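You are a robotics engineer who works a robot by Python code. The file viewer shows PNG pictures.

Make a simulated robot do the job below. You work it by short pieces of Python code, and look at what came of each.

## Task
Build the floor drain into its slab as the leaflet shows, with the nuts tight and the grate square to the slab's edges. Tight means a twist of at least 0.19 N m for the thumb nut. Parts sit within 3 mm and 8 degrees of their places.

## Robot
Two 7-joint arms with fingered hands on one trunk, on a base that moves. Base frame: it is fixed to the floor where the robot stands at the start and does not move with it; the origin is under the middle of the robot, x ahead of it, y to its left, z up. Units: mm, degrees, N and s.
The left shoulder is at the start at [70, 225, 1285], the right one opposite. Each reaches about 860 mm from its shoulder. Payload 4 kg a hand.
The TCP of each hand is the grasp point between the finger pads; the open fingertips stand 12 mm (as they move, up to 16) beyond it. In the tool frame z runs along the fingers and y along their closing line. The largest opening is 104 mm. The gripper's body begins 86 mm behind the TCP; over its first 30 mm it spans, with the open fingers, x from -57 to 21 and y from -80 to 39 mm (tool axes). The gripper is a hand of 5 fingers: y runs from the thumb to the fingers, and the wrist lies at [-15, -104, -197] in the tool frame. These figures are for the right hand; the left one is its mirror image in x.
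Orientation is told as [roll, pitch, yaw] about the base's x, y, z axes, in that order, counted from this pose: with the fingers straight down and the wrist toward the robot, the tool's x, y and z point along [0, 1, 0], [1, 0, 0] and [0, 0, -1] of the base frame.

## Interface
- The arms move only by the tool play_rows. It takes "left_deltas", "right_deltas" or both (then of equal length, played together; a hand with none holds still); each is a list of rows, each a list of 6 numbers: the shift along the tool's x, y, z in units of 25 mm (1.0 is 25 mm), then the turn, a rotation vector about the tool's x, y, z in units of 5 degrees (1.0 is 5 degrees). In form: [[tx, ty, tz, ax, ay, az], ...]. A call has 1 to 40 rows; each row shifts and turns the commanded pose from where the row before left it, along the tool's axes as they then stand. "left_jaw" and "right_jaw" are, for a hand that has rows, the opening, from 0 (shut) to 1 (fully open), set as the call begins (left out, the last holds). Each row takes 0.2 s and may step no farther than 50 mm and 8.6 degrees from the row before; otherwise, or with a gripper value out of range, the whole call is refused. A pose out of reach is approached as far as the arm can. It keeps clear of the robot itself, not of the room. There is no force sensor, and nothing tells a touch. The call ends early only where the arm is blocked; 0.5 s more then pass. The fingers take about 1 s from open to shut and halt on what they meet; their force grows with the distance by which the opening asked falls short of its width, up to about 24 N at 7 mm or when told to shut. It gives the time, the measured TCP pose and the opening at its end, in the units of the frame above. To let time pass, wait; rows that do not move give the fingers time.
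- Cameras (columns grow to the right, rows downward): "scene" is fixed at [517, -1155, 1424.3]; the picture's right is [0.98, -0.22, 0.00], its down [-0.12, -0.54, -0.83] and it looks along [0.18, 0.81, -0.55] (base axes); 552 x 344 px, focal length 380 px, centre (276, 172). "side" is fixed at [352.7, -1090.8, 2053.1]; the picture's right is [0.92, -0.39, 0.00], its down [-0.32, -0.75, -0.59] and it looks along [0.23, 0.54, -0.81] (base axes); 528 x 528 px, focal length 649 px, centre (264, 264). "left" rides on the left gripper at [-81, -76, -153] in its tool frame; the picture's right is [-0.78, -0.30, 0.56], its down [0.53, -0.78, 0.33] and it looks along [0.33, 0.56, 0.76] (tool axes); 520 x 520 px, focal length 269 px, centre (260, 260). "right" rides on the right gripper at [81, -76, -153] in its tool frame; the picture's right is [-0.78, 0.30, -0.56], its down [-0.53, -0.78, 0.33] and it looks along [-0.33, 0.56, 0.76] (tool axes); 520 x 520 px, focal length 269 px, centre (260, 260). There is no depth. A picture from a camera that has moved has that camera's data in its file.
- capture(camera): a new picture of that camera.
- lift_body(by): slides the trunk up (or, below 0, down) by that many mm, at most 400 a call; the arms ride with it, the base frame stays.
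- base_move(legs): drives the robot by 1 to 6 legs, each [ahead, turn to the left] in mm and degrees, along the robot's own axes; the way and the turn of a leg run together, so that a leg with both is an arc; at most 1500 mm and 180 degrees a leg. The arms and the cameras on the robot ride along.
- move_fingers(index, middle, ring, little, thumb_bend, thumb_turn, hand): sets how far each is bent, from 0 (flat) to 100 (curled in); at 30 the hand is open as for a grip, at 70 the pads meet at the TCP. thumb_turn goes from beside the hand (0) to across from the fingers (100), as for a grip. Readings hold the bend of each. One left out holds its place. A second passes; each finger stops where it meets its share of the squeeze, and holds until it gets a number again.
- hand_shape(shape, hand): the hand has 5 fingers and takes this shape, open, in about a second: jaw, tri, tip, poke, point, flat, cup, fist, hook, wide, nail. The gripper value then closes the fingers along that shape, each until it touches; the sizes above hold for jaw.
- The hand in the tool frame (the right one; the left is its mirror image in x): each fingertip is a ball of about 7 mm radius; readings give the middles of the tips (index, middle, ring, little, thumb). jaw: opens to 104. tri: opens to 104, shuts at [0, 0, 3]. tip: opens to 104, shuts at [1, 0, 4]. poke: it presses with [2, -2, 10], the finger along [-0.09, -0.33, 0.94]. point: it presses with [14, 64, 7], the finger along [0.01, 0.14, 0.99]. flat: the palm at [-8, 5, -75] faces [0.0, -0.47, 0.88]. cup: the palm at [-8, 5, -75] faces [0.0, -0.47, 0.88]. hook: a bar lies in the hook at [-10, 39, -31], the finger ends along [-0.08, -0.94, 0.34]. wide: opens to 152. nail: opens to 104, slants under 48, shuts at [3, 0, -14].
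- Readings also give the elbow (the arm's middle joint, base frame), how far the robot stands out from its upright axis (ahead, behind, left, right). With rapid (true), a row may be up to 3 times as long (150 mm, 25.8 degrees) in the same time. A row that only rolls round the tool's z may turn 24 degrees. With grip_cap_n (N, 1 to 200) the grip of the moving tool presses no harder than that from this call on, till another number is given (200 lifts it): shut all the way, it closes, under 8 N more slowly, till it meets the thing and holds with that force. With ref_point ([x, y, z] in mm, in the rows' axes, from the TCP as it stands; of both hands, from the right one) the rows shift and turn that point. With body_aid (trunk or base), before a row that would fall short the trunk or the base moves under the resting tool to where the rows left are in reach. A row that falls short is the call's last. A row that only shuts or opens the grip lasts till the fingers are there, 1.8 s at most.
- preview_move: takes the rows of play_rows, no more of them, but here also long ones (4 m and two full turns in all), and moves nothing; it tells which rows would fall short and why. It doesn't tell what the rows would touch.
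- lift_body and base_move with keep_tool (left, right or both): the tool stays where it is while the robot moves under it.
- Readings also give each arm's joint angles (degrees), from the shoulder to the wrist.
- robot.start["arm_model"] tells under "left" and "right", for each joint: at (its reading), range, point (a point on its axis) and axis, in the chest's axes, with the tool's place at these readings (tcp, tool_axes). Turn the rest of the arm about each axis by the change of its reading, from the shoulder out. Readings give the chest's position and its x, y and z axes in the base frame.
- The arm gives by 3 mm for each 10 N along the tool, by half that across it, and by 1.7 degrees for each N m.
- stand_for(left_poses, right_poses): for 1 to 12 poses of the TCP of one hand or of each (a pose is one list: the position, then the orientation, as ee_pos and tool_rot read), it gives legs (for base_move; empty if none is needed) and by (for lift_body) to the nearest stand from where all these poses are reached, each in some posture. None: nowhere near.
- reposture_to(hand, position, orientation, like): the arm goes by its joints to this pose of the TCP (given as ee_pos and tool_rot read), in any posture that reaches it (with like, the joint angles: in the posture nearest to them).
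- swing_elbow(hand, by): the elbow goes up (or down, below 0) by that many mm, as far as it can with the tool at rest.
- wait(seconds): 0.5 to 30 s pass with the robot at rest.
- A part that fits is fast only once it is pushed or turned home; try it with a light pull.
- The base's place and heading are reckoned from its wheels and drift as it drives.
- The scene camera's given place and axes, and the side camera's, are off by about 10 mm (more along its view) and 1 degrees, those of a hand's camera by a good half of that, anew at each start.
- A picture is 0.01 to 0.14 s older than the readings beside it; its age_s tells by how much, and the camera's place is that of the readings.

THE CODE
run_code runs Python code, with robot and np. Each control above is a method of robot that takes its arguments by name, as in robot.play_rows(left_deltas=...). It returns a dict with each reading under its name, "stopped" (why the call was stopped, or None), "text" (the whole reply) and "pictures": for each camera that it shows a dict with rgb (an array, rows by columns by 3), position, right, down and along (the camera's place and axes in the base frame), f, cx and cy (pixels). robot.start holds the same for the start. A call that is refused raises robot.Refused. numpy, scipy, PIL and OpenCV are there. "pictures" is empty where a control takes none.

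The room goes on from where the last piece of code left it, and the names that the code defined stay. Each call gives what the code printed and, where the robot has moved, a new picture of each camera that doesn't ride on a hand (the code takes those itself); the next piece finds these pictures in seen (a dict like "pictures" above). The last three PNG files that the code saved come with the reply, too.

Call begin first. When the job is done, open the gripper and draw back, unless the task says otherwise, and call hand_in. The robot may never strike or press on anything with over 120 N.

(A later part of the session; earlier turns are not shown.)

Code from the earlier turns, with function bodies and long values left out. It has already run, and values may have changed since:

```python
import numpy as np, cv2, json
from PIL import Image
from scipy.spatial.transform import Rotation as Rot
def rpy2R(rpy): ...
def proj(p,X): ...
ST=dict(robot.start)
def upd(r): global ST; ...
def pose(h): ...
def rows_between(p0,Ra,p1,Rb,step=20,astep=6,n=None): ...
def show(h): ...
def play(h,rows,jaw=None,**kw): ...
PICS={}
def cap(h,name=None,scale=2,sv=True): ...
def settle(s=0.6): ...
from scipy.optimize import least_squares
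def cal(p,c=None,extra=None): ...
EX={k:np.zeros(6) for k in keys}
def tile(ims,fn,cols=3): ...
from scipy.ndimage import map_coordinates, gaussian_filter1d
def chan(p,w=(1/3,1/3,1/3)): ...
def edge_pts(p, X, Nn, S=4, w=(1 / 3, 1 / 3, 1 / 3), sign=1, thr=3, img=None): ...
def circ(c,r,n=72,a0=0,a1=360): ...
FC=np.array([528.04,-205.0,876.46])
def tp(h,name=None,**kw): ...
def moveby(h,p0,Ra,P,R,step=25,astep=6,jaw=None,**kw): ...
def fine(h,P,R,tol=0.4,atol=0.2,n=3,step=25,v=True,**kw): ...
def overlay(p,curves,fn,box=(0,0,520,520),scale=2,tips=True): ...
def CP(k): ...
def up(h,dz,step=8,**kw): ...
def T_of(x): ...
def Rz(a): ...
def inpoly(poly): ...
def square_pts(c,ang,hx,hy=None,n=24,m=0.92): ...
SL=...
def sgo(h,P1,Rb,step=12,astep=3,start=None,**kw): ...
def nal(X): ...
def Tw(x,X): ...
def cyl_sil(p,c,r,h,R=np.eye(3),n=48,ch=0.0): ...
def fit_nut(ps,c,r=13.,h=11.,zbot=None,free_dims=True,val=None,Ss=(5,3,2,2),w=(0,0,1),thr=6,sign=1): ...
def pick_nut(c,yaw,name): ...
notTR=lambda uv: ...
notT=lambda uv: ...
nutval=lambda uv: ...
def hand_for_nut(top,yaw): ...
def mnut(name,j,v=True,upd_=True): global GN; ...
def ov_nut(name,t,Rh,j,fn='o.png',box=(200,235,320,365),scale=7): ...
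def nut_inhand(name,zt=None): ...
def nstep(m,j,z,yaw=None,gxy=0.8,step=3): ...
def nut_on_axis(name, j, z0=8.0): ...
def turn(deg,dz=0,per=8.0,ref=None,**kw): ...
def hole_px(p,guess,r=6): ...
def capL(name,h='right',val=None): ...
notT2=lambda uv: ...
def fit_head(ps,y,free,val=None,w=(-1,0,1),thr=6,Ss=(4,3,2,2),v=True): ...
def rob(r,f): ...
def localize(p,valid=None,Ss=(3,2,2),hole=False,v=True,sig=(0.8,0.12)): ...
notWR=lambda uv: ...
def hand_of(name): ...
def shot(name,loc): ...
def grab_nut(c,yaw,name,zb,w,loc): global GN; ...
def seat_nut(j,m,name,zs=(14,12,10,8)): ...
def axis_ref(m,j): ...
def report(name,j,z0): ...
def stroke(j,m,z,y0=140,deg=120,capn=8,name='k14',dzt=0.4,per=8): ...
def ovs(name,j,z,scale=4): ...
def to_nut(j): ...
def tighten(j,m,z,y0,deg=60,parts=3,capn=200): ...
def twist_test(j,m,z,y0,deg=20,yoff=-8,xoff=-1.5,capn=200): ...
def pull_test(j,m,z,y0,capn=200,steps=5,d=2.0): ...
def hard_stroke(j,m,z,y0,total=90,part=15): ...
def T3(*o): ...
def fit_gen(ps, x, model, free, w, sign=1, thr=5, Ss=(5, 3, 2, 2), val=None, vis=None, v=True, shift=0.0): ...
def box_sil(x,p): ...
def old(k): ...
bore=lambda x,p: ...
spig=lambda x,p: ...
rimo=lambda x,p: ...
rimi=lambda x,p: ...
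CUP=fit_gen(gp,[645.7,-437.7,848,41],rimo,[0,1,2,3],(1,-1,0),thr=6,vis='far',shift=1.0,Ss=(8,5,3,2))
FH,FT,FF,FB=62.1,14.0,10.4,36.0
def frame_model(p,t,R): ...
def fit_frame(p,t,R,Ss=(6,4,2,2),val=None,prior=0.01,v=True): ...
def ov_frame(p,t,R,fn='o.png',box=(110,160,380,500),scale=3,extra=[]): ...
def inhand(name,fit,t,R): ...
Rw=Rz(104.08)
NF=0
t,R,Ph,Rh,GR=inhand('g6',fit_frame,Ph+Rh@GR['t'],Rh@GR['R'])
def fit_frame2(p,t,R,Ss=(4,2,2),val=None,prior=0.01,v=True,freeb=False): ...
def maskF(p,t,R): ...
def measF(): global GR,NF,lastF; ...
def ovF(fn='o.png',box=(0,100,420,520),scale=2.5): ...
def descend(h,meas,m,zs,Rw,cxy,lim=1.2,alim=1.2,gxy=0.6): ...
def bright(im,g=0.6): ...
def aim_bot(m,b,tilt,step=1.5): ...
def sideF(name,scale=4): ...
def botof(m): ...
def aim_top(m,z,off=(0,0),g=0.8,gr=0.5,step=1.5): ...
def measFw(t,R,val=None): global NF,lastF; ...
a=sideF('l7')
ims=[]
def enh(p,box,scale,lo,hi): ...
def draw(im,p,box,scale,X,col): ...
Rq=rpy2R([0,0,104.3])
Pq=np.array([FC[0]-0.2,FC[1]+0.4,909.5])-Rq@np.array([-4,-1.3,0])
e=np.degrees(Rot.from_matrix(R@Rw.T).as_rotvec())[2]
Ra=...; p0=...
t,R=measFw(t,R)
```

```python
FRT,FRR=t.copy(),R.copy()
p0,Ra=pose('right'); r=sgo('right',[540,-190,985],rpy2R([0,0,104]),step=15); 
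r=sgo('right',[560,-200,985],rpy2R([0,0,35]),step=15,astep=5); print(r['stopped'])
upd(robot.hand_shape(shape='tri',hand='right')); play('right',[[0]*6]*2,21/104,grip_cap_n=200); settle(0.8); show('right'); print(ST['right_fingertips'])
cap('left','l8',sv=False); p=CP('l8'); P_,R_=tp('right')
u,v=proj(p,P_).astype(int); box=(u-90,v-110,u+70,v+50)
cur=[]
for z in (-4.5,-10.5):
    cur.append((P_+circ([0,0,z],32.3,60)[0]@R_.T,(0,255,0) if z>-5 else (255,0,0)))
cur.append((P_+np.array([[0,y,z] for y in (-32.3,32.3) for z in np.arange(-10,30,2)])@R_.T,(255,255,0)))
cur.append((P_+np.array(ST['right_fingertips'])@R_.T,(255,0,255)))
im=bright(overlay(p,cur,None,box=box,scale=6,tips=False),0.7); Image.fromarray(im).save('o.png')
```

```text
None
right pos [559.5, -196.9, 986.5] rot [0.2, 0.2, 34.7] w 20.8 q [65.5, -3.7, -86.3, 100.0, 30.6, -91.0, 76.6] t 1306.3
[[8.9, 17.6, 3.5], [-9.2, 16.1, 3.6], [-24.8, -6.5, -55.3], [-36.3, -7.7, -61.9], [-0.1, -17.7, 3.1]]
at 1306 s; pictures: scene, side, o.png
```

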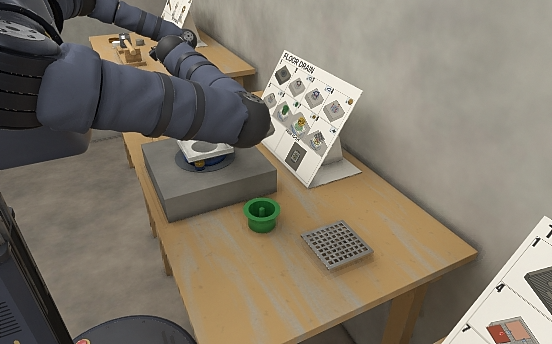

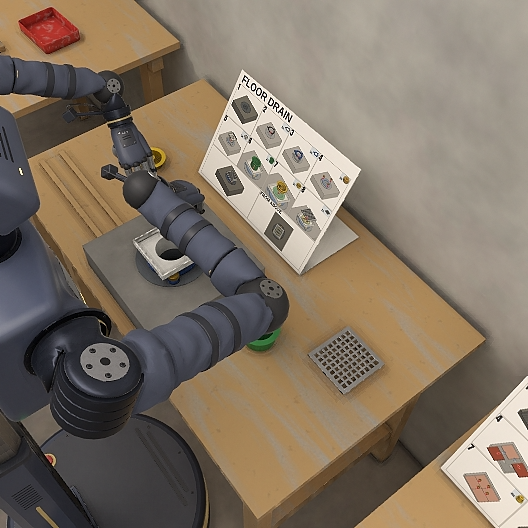

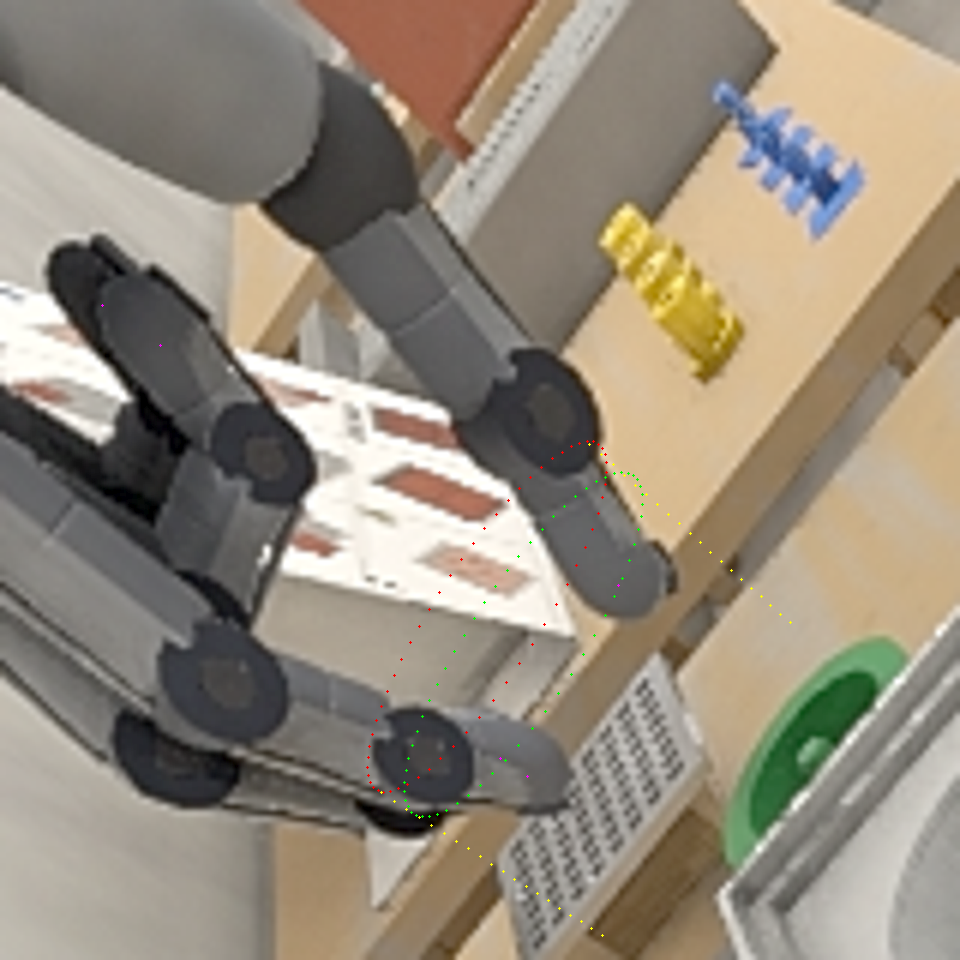

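```python
print(CUP)
r=sgo('right',[640,-430,985],rpy2R([0,0,60]),step=25,astep=5); print(r['stopped'])
r=sgo('right',[CUP[0]+25,CUP[1]+25,900],rpy2R([0,0,60]),step=15,astep=5); settle(0.6); cap('right','c1',sv=False)
r=sgo('right',[CUP[0],CUP[1],885],rpy2R([0,0,100]),step=15,astep=5); settle(0.6); cap('right','c2',sv=False)
r=sgo('right',[CUP[0],CUP[1],870],rpy2R([0,0,60]),step=15,astep=5); settle(0.6); cap('right','c3',sv=False); show('right')
ims=[]
for k in ['c1','c2','c3']:
    p=CP(k); u,v=proj(p,[CUP[0],CUP[1],835]).astype(int); box=(u-80,v-80,u+80,v+80)
    ims.append(bright(overlay(p,[(circ([CUP[0],CUP[1],848.8],44.8,60)[0],(255,0,0)),(circ([CUP[0],CUP[1],848.8],5.5,16)[0],(255,0,0)),(circ([CUP[0],CUP[1],799.7],35,60)[0],(0,0,255))],None,box=box,scale=4,tips=False),0.75))
tile(ims,'o.png',3)
```

```text
[ 646.6 -437.4  848.8   44.8]
None
right pos [645.6, -435.0, 871.1] rot [0.1, 0.1, 60.3] w 20.8 q [55.6, 45.0, -88.6, 113.3, 38.5, -46.3, 33.8] t 1319.0
at 1319 s; pictures: scene, side, o.png
```

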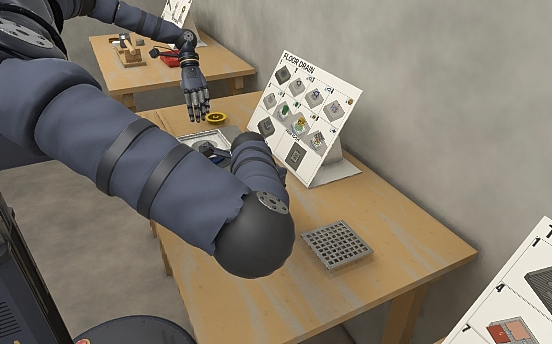

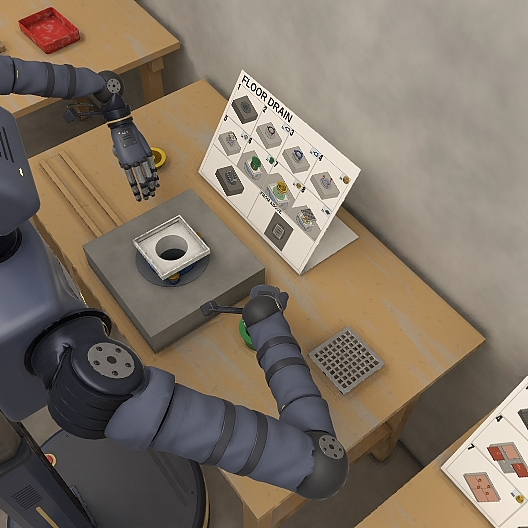

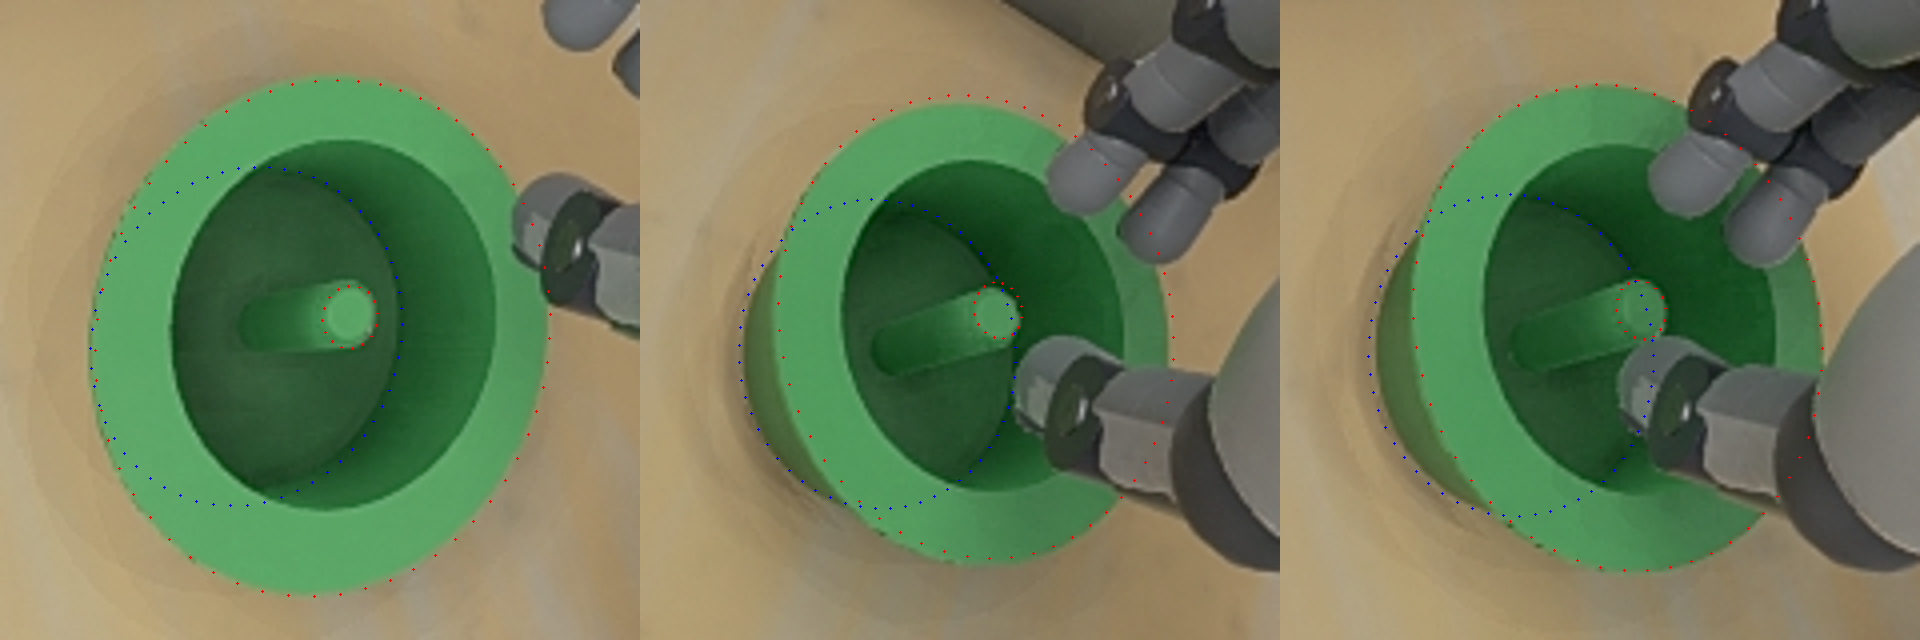

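```python
def greenmask(p,er=0):
    im=p['rgb'].astype(float); return (im[...,1]-np.maximum(im[...,0],im[...,2]))/(im.sum(-1)/3+10)>0.18
def fingers_mask(p,rad=10.5):
    # true where not near a grey finger: colourless and close to the projected tips / hand
    im=p['rgb'].astype(float); sat=(im.max(-1)-im.min(-1))/(im.mean(-1)+10)
    return sat
def fit_rigid(p,t,R,featf,Ss=(4,3,2,2),prior=(0.01,0.01),extra=0,v=True,keep=None):
    t=np.array(t,float); R=R.copy(); ex=np.zeros(extra)
    for S in Ss:
        pp=dict(p,axis=R[:,2]); F=featf(p,t,R,ex); E=[]
        for j,(X,N,im,sg,thr,ok) in enumerate(F):
            i,uv,n=edge_pts(pp,t+X@R.T,N@R.T,S=S,img=im,sign=sg,thr=thr)
            k=ok(i,uv,n) if len(i) else np.zeros(0,bool); E.append((i[k],uv[k],n[k]))
        def f(y):
            dt,dR=T_of(y[:6]); FF_=featf(p,t,R,ex+y[6:]) if extra else F
            return np.concatenate([rob(((proj(p,t+dt+FF_[j][0][i]@(dR@R).T)-uv)*n).sum(1),0.3 if S<4 else 1) for j,(i,uv,n) in enumerate(E)]+[y[:3]*prior[0],y[3:6]*prior[1],y[6:]*0.01])
        s=least_squares(f,np.zeros(6+extra)); dt,dR=T_of(s.x[:6]); t=t+dt; R=dR@R; ex=ex+s.x[6:]
    if keep is not None: keep[:]=[e[1] for e in E]
    if v: print(' res',round(np.median(np.abs(s.fun[:-6-extra])),2),[len(e[0]) for e in E],np.round(ex,2))
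    return t,R
def at(img,uv): return map_coordinates(img.astype(float),[uv[:,1]-0.5,uv[:,0]-0.5],order=0,mode='nearest')
CUPM=dict(ro=44.8,th=2.0,ri=32.3,rb=34.0,h=49.0,rp=5.6,hf=46.5)
def cup_feats(p,t,R,ex):
    c=dict(CUPM)
    for k,e in zip(['ri','rb','rp','hf'],ex): c[k]+=e
    if '_g' not in p: p['_g']=chan(p,(1,-1,0)); p['_l']=chan(p,(0,1,0)); p['_m']=greenmask(p)
    g,l,gm=p['_g'],p['_l'],p['_m']; cam=R.T@(p['position']-t)
    X,N=circ([0,0,0],c['ro'],90); near=((X-cam)*N).sum(1)<0; X[near,2]-=c['th']
    F=[(X,N,g,1,6,lambda i,uv,n:(at(gm,uv-2*n)>0.5)&(at(gm,uv+2*n)<0.5))]
    X,N=circ([0,0,0],c['ri'],72); F.append((X,N,l,1,3,lambda i,uv,n:(at(gm,uv-2*n)>0.5)&(at(gm,uv+2*n)>0.5)))
    X,N=circ([0,0,-c['h']],c['rb'],90); ip=inpoly(proj(p,t+circ([0,0,-1],c['ro']+2,40)[0]@R.T)); nb=((X-cam)*N).sum(1)<0
    F.append((X,N,g,1,2,lambda i,uv,n:nb[i]&~ip(uv)&(at(gm,uv+2*n)<0.5)))
    # inner floor edge
    X,N=circ([0,0,-c['hf']],c['ri']-1,90); ip2=inpoly(proj(p,t+circ([0,0,0],c['ri']-3,40)[0]@R.T))
    return F
KEEP=[]
for k in ['c1','c2','c3']:
    p=CP(k); tc,Rc=fit_rigid(p,[CUP[0],CUP[1],848.8],np.eye(3),cup_feats,extra=2,keep=KEEP); print(k,np.round(tc,1),np.round(np.degrees(Rot.from_matrix(Rc).as_rotvec()),1))
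    p=CP(k); tc,Rc=fit_rigid(p,[CUP[0],CUP[1],848.8],np.eye(3),cup_feats,extra=2,prior=(0.01,30),keep=KEEP); print(k,np.round(tc,1),np.round(np.degrees(Rot.from_matrix(Rc).as_rotvec()),1))
```

```text
res 0.06 [83, 72, 0] [0. 0.]
c1 [ 646.  -436.9  849. ] [0.  0.4 1.2]
 res 0.06 [82, 72, 0] [0. 0.]
c1 [ 646.1 -436.9  848.8] [0. 0. 0.]
 res 0.06 [58, 59, 23] [ 0.1 -0.3]
c2 [ 647.3 -438.2  846.7] [ 0.   0.  -0.9]
 res 0.06 [58, 59, 23] [ 0.1 -0.3]
c2 [ 647.3 -438.2  846.7] [ 0.  0. -0.]
 res 0.08 [55, 48, 26] [ 0.1 -0.3]
c3 [ 646.5 -437.6  849. ] [ 0.   0.1 -0.2]
 res 0.08 [55, 48, 26] [ 0.1 -0.3]
c3 [ 646.5 -437.6  849. ] [ 0.  0. -0.]
at 1319 s; pictures: none, as the robot has not moved
```

```python
CUPM['rb']=33.7; CUPM['ri']=32.4
def measC(loc=None,v=True,guess=None):
    global NF,lastC
    NF+=1; name='C%d'%NF; cap('right',name,sv=False); EX.pop(name,None)
    Ph,Rh=hand_of(name); p=CP(name)
    t,R=guess if guess is not None else (Ph+Rh@GR['t'],Rh@GR['R'])
    if loc:
        EX[name]=loc(PICS[name],t,R); Ph,Rh=hand_of(name); p=CP(name)
        if guess is None: t,R=Ph+Rh@GR['t'],Rh@GR['R']
    t,R=fit_rigid(p,t,R,cup_feats,Ss=(7,4,2,2),v=v)
    # drop the free spin
    ax=R[:,2]; rv=np.cross([0,0,1.],ax); R=Rot.from_rotvec(rv).as_matrix()
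    GR.update(t=Rh.T@(t-Ph),R=Rh.T@R); lastC=(name,t,R)
    print(name,'top',np.round(t,1),'tilt',np.round(np.degrees(rv[:2]),1),'in tool',np.round(GR['t'],1),'axis',np.round(np.degrees(GR['R'][:2,2]),1),'hand z',round(Ph[2],1))
    return t,R,Ph,Rh
def ovC(scale=4,half=85):
    name,t,R=lastC; p=CP(name); u,v=proj(p,t-[0,0,12]).astype(int)
    return bright(overlay(p,[(t+circ([0,0,0],44.8,60)[0]@R.T,(255,0,0)),(t+circ([0,0,0],5.5,16)[0]@R.T,(255,0,0)),(t+circ([0,0,-49],33.7,60)[0]@R.T,(0,0,255))],None,box=(u-half,v-half,u+half,v+half),scale=scale,tips=False),0.75)
play('right',[[0]*6]*2,17/104); settle(0.5)
Rg=rpy2R([0,0,60])
m=measC(guess=(np.array([646.5,-437.6,849]),np.eye(3)))
def to_rel(h,m,rel,Rg,step=4):
    t,R,Ph,Rh=m; moveby(h,Ph,Rh,t-Rg@np.array(rel),Rg,step=step,astep=2); settle(0.6)
to_rel('right',m,[0,1.6,12],Rg); m=measC(guess=m[:2]); a=ovC()
to_rel('right',m,[0,1.6,3],Rg,3); m=measC(guess=m[:2]); b=ovC()
to_rel('right',m,[0,1.6,-5],Rg,2.5); m=measC(guess=m[:2]); c=ovC()
show('right'); tile([a,b,c],'o.png',3)
```

```text
res 0.09 [55, 49, 26] []
C29 top [ 646.5 -437.6  849. ] tilt [0. 0.] in tool [-1.  -0.2 22.7] axis [ 0.2 -0.1] hand z 871.7
 res 0.1 [50, 48, 29] []
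C30 top [ 647.6 -436.8  846.9] tilt [0. 0.] in tool [-0.3  0.5 12.4] axis [-0.3 -0. ] hand z 859.3
 res 0.11 [46, 41, 31] []
C31 top [ 647.4 -436.2  847.6] tilt [ 0.1 -0. ] in tool [-0.5  2.8  2.5] axis [ 0.2 -0.4] hand z 850.1
 res 0.12 [42, 37, 32] []
C32 top [ 649.6 -434.1  847.5] tilt [ 0.1 -0.1] in tool [-0.7  5.5 -3.8] axis [-0.1 -0.2] hand z 843.6
right pos [645.2, -438.8, 845.9] rot [-0.1, 0.1, 60.0] w 15.1 q [53.3, 44.1, -90.1, 110.2, 34.9, -43.3, 34.8] t 1325.5
at 1325 s; pictures: scene, side
```

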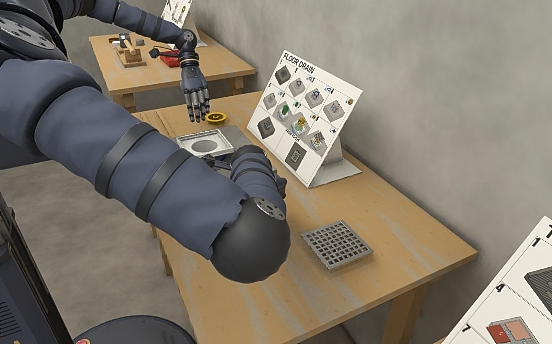

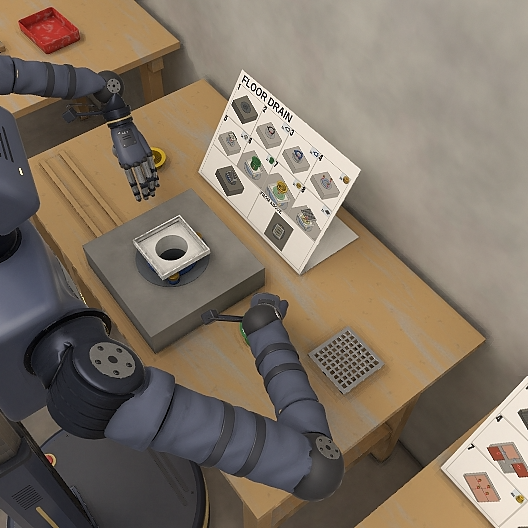

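```python
tile([b,c],'o.png',2); print(ST['right_fingertips'])
```

```text
[[7.5, 15.8, 3.8], [-8.0, 15.2, 4.3], [-24.8, -6.5, -55.3], [-36.3, -7.7, -61.9], [0.1, -16.0, 3.4]]
at 1325 s; pictures: o.png
```

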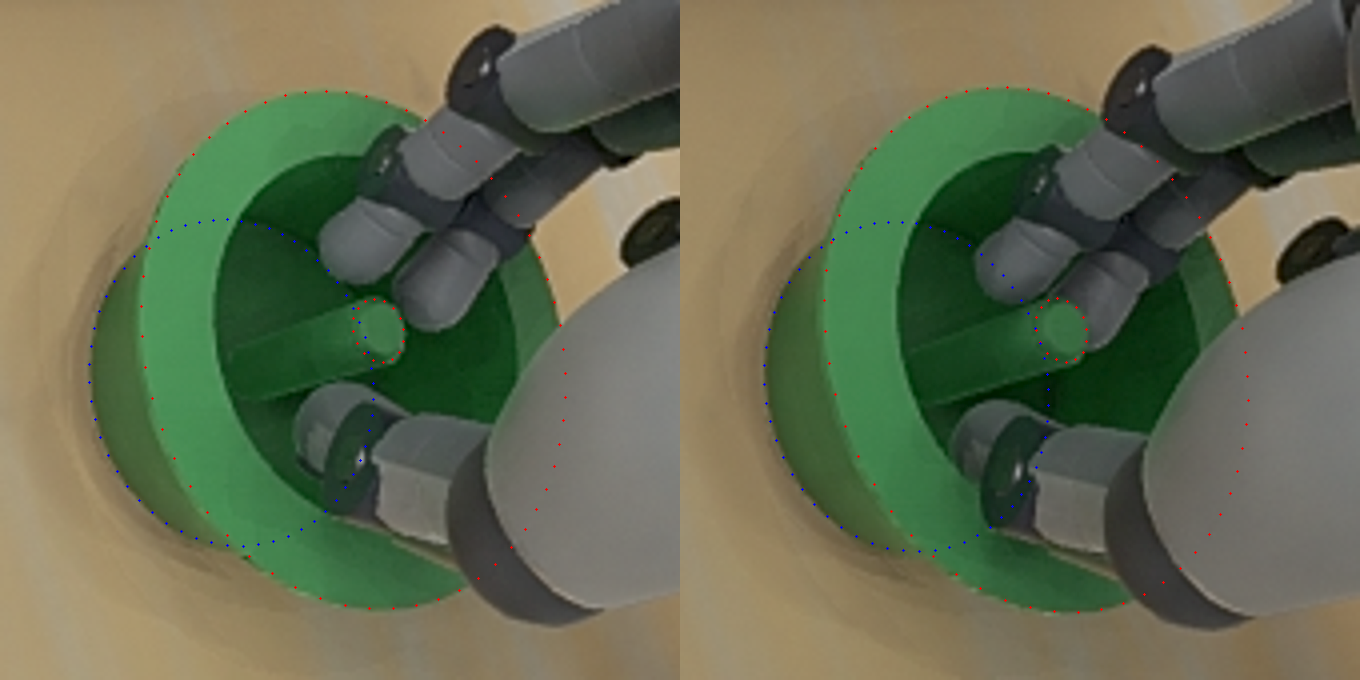

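```python
play('right',[[0]*6],0.0,grip_cap_n=6); settle(1.0); show('right'); print(ST['right_fingertips'])
m=measC(guess=m[:2]); a=ovC()
up('right',10,step=3); settle(0.7); show('right'); print(ST['right_fingertips'])
m=measC(); settle(3.0); m=measC(); b=ovC(); print(ST['right_fingertips'])
tile([a,b],'o.png',2)
```

```text
right pos [646.0, -438.5, 844.9] rot [0.0, 0.1, 60.0] w 4.4 q [53.3, 44.1, -90.1, 110.1, 35.0, -43.3, 34.7] t 1327.2
[[9.1, 9.3, 4.2], [-9.3, 13.0, 2.7], [-24.7, -6.0, -62.4], [-35.9, -7.0, -67.6], [0.3, -8.1, 3.3]]
 res 0.11 [44, 42, 33] []
C33 top [ 649.4 -435.8  847.6] tilt [-0.1 -0. ] in tool [-1.5  3.9 -4.5] axis [ 0.  -0.1] hand z 843.1
right pos [644.5, -439.7, 852.7] rot [-0.1, 0.1, 60.0] w 4.3 q [54.1, 44.6, -89.8, 111.3, 35.9, -44.2, 34.6] t 1329.0
[[9.1, 9.3, 4.2], [-9.2, 13.2, 3.9], [-24.8, -3.7, -64.8], [-37.1, -5.3, -69.3], [0.2, -7.3, 3.0]]
 res 0.14 [45, 44, 38] []
C34 top [ 650.  -436.6  856.8] tilt [-3.4  1.9] in tool [-1.5  4.7 -4.4] axis [-0.1  3.7] hand z 852.4
 res 0.12 [44, 44, 36] []
C35 top [ 649.8 -437.1  856.6] tilt [-2.8  1.1] in tool [-1.7  4.1 -4.3] axis [0.4 2.8] hand z 852.4
[[9.7, 6.9, 4.4], [-9.0, 12.5, 4.4], [-24.8, -3.7, -64.8], [-37.1, -5.3, -69.3], [-0.9, -8.9, 3.1]]
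at 1332 s; pictures: scene, side, o.png
```

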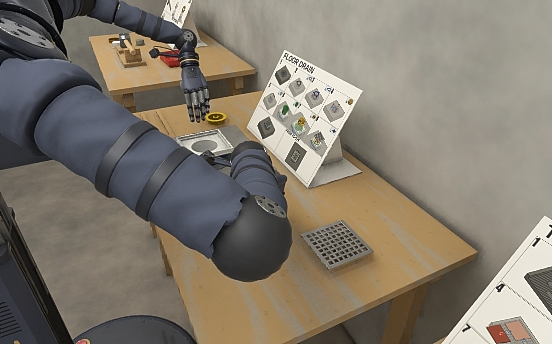

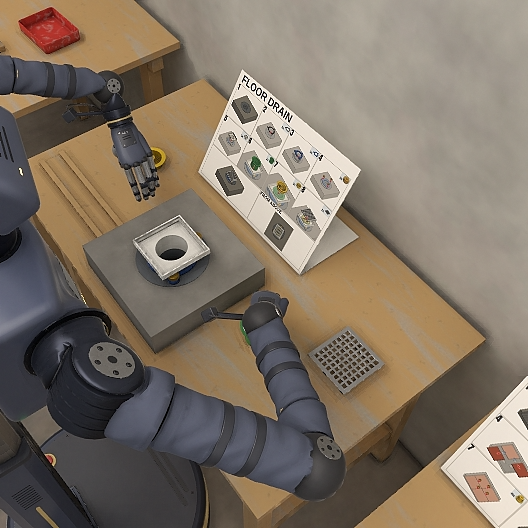

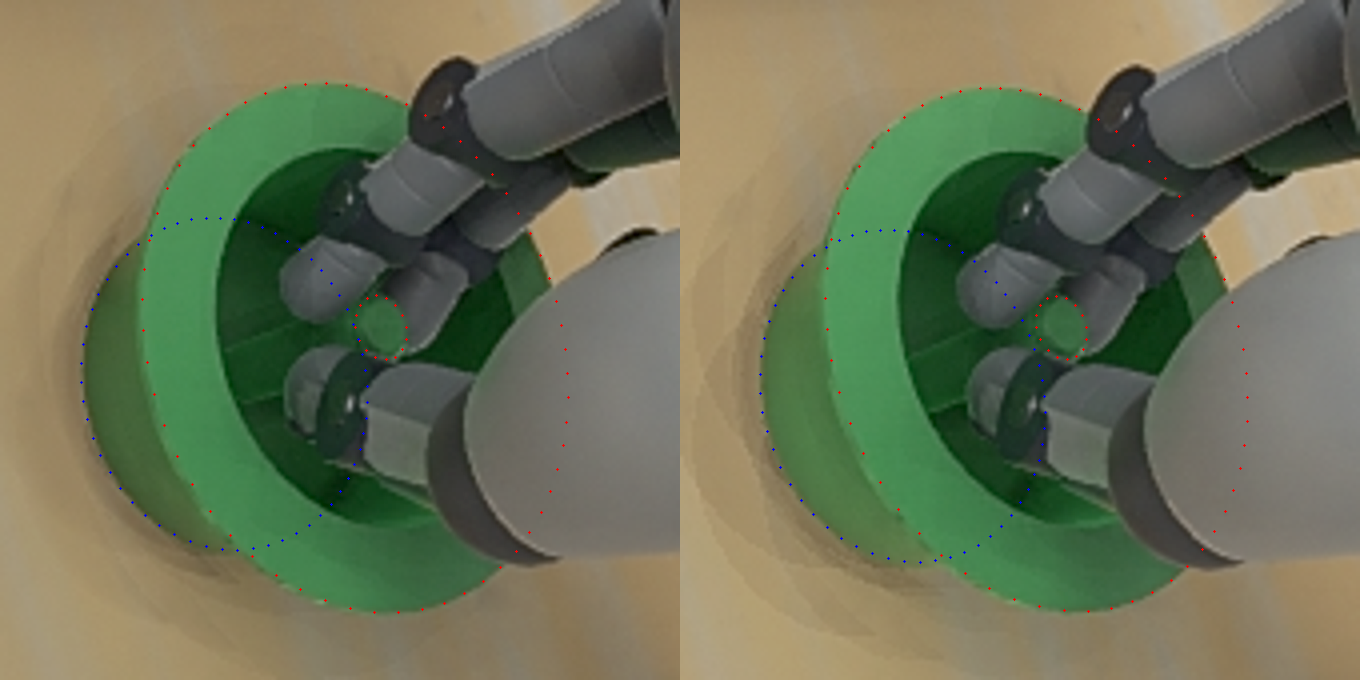

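```python
for i in range(2):
    p0,Ra=pose('right')
    sgo('right',p0+[15,-20,4],Rz(8)@Ra,step=8,astep=2,start=(p0,Ra)); sgo('right',p0,Ra,step=8,astep=2,start=(p0+[15,-20,4],Rz(8)@Ra)); settle(3.0)
    m=measC(); print(ST['right_fingertips'][:2],ST['right_fingertips'][4],ST['right_grip_width'])
Image.fromarray(ovC()).save('o.png')
```

```text
res 0.13 [45, 43, 35] []
C36 top [ 649.4 -436.7  857.1] tilt [-2.6  0.8] in tool [-1.5  4.  -4.2] axis [0.6 2.5] hand z 852.9
[[9.7, 6.9, 4.4], [-9.0, 12.5, 4.4]] [0.6, -8.4, 3.1] 3.2
 res 0.11 [45, 43, 34] []
C37 top [ 650.9 -435.4  858.9] tilt [-1.4 -0.1] in tool [-1.6  3.9 -4.1] axis [0.5 1.3] hand z 854.8
[[9.7, 6.9, 4.4], [-9.0, 12.5, 4.4]] [-1.2, -7.8, 2.8] 1.9
at 1344 s; pictures: scene, side, o.png
```

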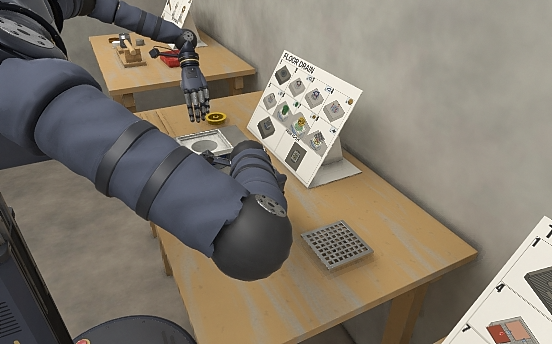

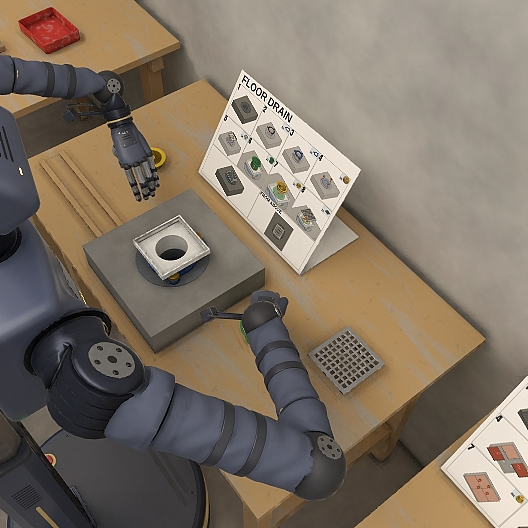

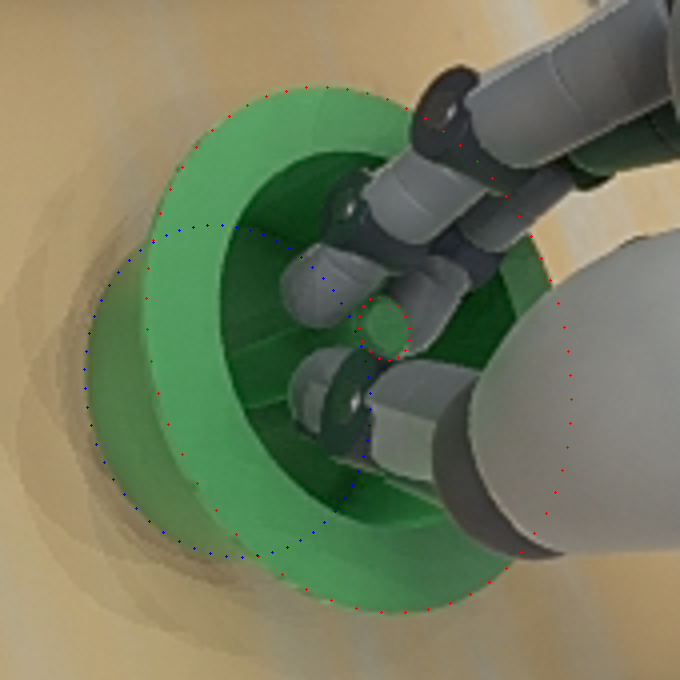

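```python
p0,Ra=pose('right'); Rt=rpy2R([0,0,75]); P1=np.array([p0[0],p0[1],977.]); P2=np.array([FRT[0],FRT[1],981])-Rt@GR['t']
txt=robot.preview_move(right_deltas=rows_between(p0,Ra,P1,Ra,25,6)+rows_between(P1,Ra,P2,Rt,25,6)+rows_between(P2,Rt,P2-[0,0,75],Rt,25,6))['text']; print(txt)
if txt.startswith('every'):
    r=sgo('right',P1,Ra,step=14); print(r['stopped']); settle(0.5); m=measC()
    if abs(GR['t'][2]+4)<1.0 and m[0][2]>975:
        r=sgo('right',P2,Rt,step=16); print(r['stopped']); settle(0.6); m=measC()
name,t,R=lastC
overlay(CP(name),[(t+circ([0,0,0],44.8,60)[0]@R.T,(255,0,0)),(t+circ([0,0,-49],33.7,60)[0]@R.T,(0,0,255)),(FRT+square_pts([0,0,0],0,FH,n=24)[0]@FRR.T,(255,0,255)),(FRT+circ([0,0,-FF],FB,60)[0],(255,255,0)),(square_pts(SL[:3],*SL[3:],n=30)[0],(0,255,255))],'o.png',tips=False);show('right')
```

```text
every row is in reach
right fingertips at the last pose, as now bent (base frame): [[524.0, -197.0, 898.0], [543.0, -198.0, 898.0], [554.0, -218.0, 968.0], [565.0, -223.0, 972.0], [530.0, -215.0, 899.0]]
None
 res 0.12 [45, 44, 36] []
C38 top [ 644.9 -438.2  978.7] tilt [-0.5  2. ] in tool [-2.   3.7 -4.3] axis [-1.3  1.3] hand z 974.4
None
 res 0.13 [45, 44, 33] []
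C39 top [ 535.  -202.6  982.7] tilt [-1.1 -0.8] in tool [-1.6  3.4 -4.9] axis [0.8 0.8] hand z 977.7
right pos [532.0, -205.3, 978.2] rot [-0.3, 0.1, 74.5] w 5.1 q [68.3, 4.9, -88.6, 104.2, 45.3, -65.7, 41.0] t 1353.7
at 1354 s; pictures: scene, side, o.png
```

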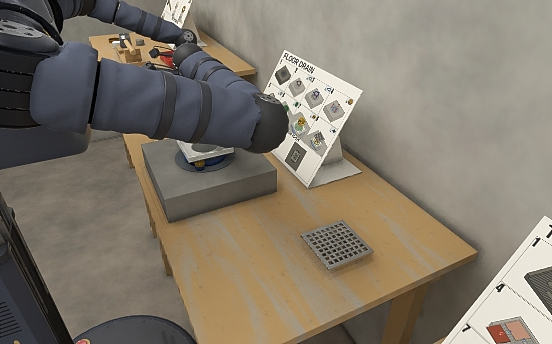

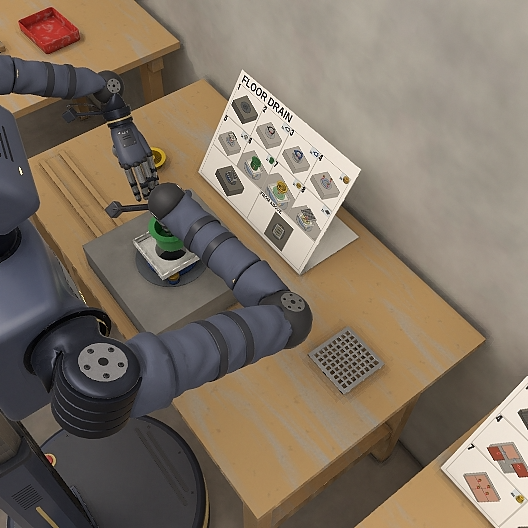

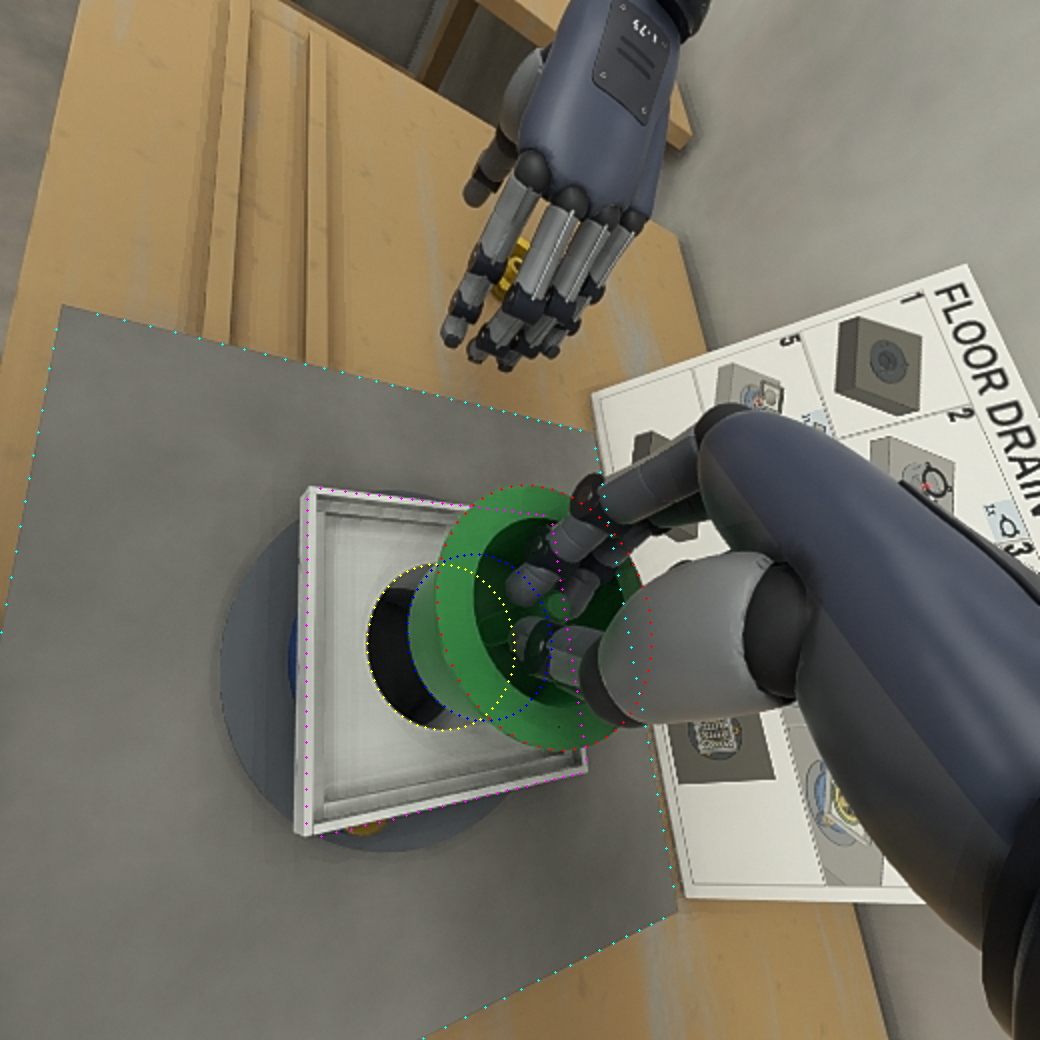

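```python
def hullmask(p,X):
    return inpoly(cv2.convexHull(proj(p,X).astype(np.float32))[:,0])
def frame_pts(): return FRT+np.array([[sx*(FH+3),sy*(FH+3),z] for sx in(-1,1) for sy in(-1,1) for z in(2,-20)])@FRR.T
def locC(praw,t,R):
    p=cal(praw); a=hullmask(p,frame_pts()); b=hullmask(p,t+np.vstack([circ([0,0,2],48,24)[0],circ([0,0,-50],37,24)[0]])@R.T)
    return localize(praw,valid=lambda uv: notT2(uv)&~a(uv)&~b(uv),v=False)
def cupbot(m): return m[0]+m[1]@[0,0,-49]-[FRT[0],FRT[1],0]
def cup_to(m,z,g=0.85,gr=0.6,step=4):
    t,R,Ph,Rh=m; b=t+R@[0,0,-49]
    D=Rot.from_rotvec(-Rot.from_matrix(R).as_rotvec()*gr).as_matrix()
    bn=np.array([*(b[:2]+g*(FRT[:2]-b[:2])),z-49]); moveby('right',Ph,Rh,bn+D@(Ph-b),D@Rh,step=step,astep=1); settle(0.6)
m=measC(locC,v=False); print(cupbot(m))
for z in (968,961,959):
    cup_to(m,z); m=measC(locC,v=False); print('   bot',cupbot(m))
ims=[ovC()]
if np.linalg.norm(cupbot(m)[:2])<1.3:
    for z in (954,946,934,922,914):
        z0=GR['t'][2]; cup_to(m,z,g=0.6,gr=0.3); m=measC(locC,v=False); print('   bot',cupbot(m))
        if abs(GR['t'][2]-z0)>1 or np.degrees(np.linalg.norm(Rot.from_matrix(m[1]).as_rotvec()))>2.5: break
ims.append(ovC()); tile(ims,'o.png',2)
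```

```text
C40 top [ 535.1 -202.6  982.2] tilt [-1.1 -0.8] in tool [-1.6  3.4 -4.8] axis [0.7 0.8] hand z 977.3
[  4.    0.9 933.2]
C41 top [ 532.2 -203.8  967.3] tilt [-0.6 -0.5] in tool [-1.6  3.3 -5. ] axis [0.9 0.8] hand z 962.3
   bot [  0.9   0.1 918.3]
C42 top [ 531.2 -204.   960.8] tilt [-0.   1.8] in tool [-1.8  3.8 -4.5] axis [-1.   1.3] hand z 956.2
   bot [ -2.1   0.4 911.8]
C43 top [ 531.7 -204.5  958.7] tilt [-0.3  0.9] in tool [-1.8  3.8 -4.5] axis [-0.8  1.3] hand z 954.1
   bot [ -0.8  -0.3 909.7]
C44 top [ 532.3 -204.8  954.6] tilt [0.1 0.4] in tool [-1.8  3.8 -4.5] axis [-0.9  1.3] hand z 950.0
   bot [  0.2  -0.2 905.6]
C45 top [ 532.9 -204.7  945.6] tilt [0.2 0.1] in tool [-1.9  4.  -4.2] axis [-0.7  1.2] hand z 941.2
   bot [  1.1  -0.1 896.6]
C46 top [ 532.1 -203.5  934.4] tilt [-1.   1.4] in tool [-1.5  4.3 -4.6] axis [-1.6  2.7] hand z 929.7
   bot [ -0.9   0.1 885.4]
C47 top [ 531.9 -204.1  922.5] tilt [-1.2  1. ] in tool [-1.5  4.3 -4.6] axis [-1.7  2.8] hand z 917.7
   bot [ -0.7  -0.6 873.5]
C48 top [ 532.  -204.1  913.5] tilt [-1.1  0.9] in tool [-1.6  4.4 -4.7] axis [-1.6  3.1] hand z 908.7
   bot [ -0.5  -0.5 864.5]
at 1366 s; pictures: scene, side, o.png
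```

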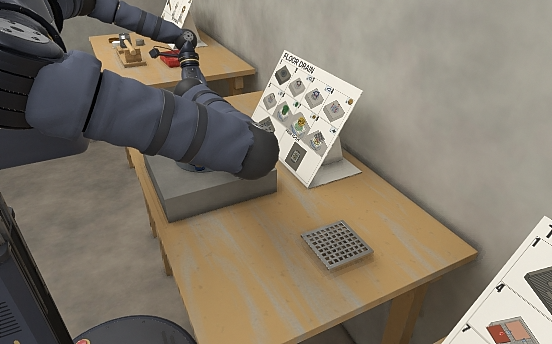

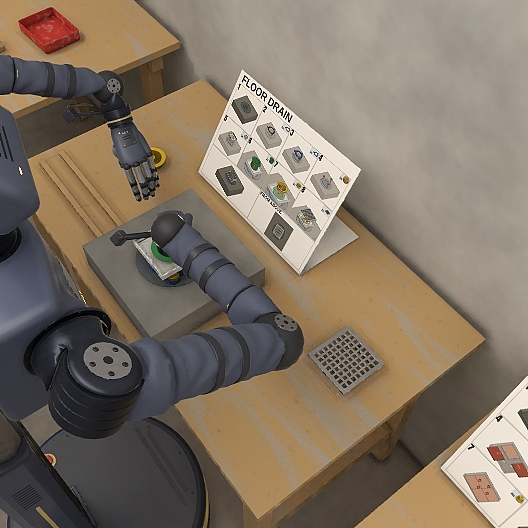

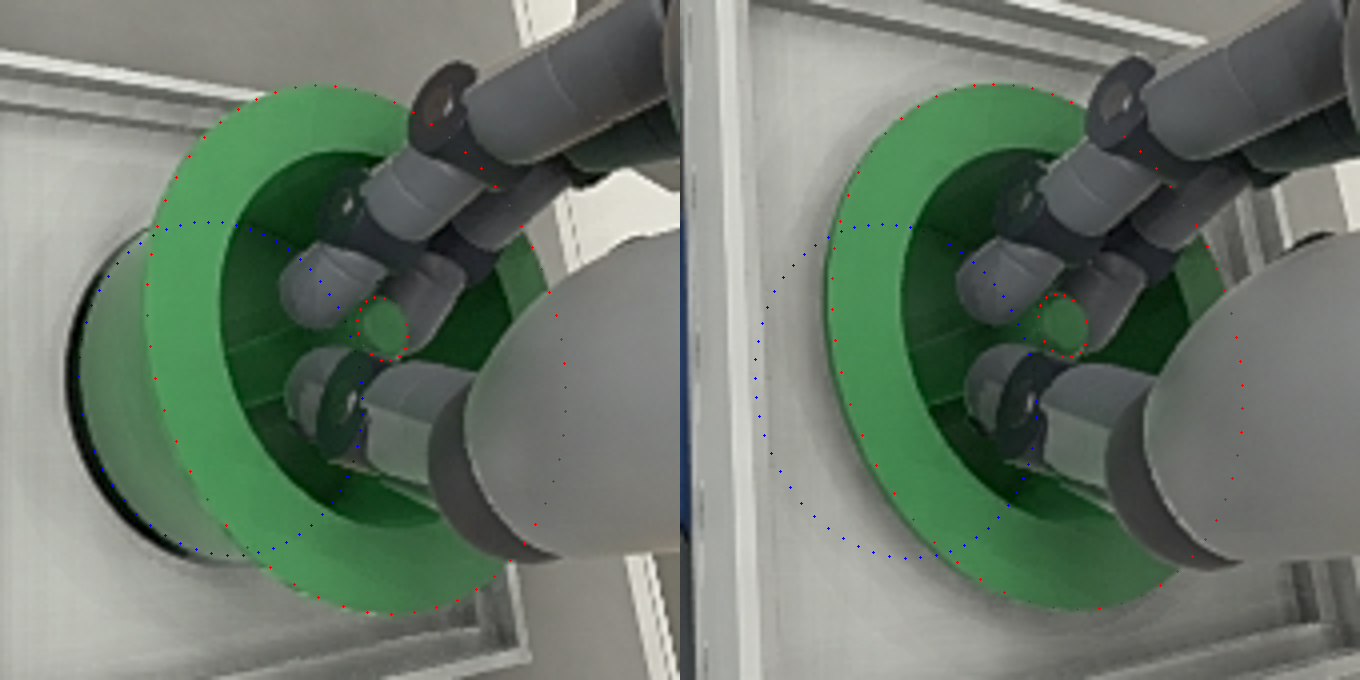

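```python
t,R,Ph,Rh=m; moveby('right',Ph,Rh,Ph+[FRT[0]-t[0],FRT[1]-t[1],-4.6],Rh,step=1.5); settle(0.6); m=measC(locC,v=False)
if m[0][2]>910.6:
    up('right',-1.5,step=1); settle(0.6); m=measC(locC,v=False)
play('right',[[0]*6]*3,13/104); settle(0.5); print(ST['right_fingertips']); m=measC(locC,v=False,guess=m[:2]); a=ovC()
up('right',14,step=2.5); settle(0.5); m=measC(locC,v=False,guess=m[:2])
p0,Ra=pose('right'); sgo('right',p0+[20,25,25],rpy2R([0,0,75])); settle(0.6); m=measC(locC,v=False,guess=m[:2]); b=ovC()
print(m[0]-FRT)
t,R=measFw(FRT,FRR); tile([a,b],'o.png',2)
```

```text
C49 top [ 531.3 -204.6  908.8] tilt [-0.4  0.5] in tool [-1.7  4.3 -4.6] axis [-1.4  2.4] hand z 904.0
[[8.8, 13.1, 4.8], [-8.5, 15.9, 3.5], [-25.3, -3.6, -65.2], [-37.1, -5.3, -69.3], [-0.3, -11.2, 3.6]]
C50 top [ 532.3 -202.5  908.9] tilt [-0.5  0.5] in tool [-2.   6.8 -4.7] axis [-1.3  2.5] hand z 904.0
C51 top [ 531.5 -204.2  908.8] tilt [-0.4  0.4] in tool [-1.6  4.4  9.4] axis [-1.2  2.3] hand z 918.0
C52 top [ 531.3 -204.3  908.7] tilt [-0.1  0.2] in tool [ 11.5 -26.2  34.2] axis [-0.1  0.3] hand z 943.0
[-0.4  0.2 -9.3]
 loc [0.07, -0.62, 1.27, -0.0, 0.05, 0.08] 0.05 [43, 32, 0]
frame res 0.06 [39, 13] 0 rb 36.25
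F53 top-FC [ -1.8  -3.8 918. ] tilt [ 9.2  2.1 -0.5]
at 1374 s; pictures: scene, side, o.png
```

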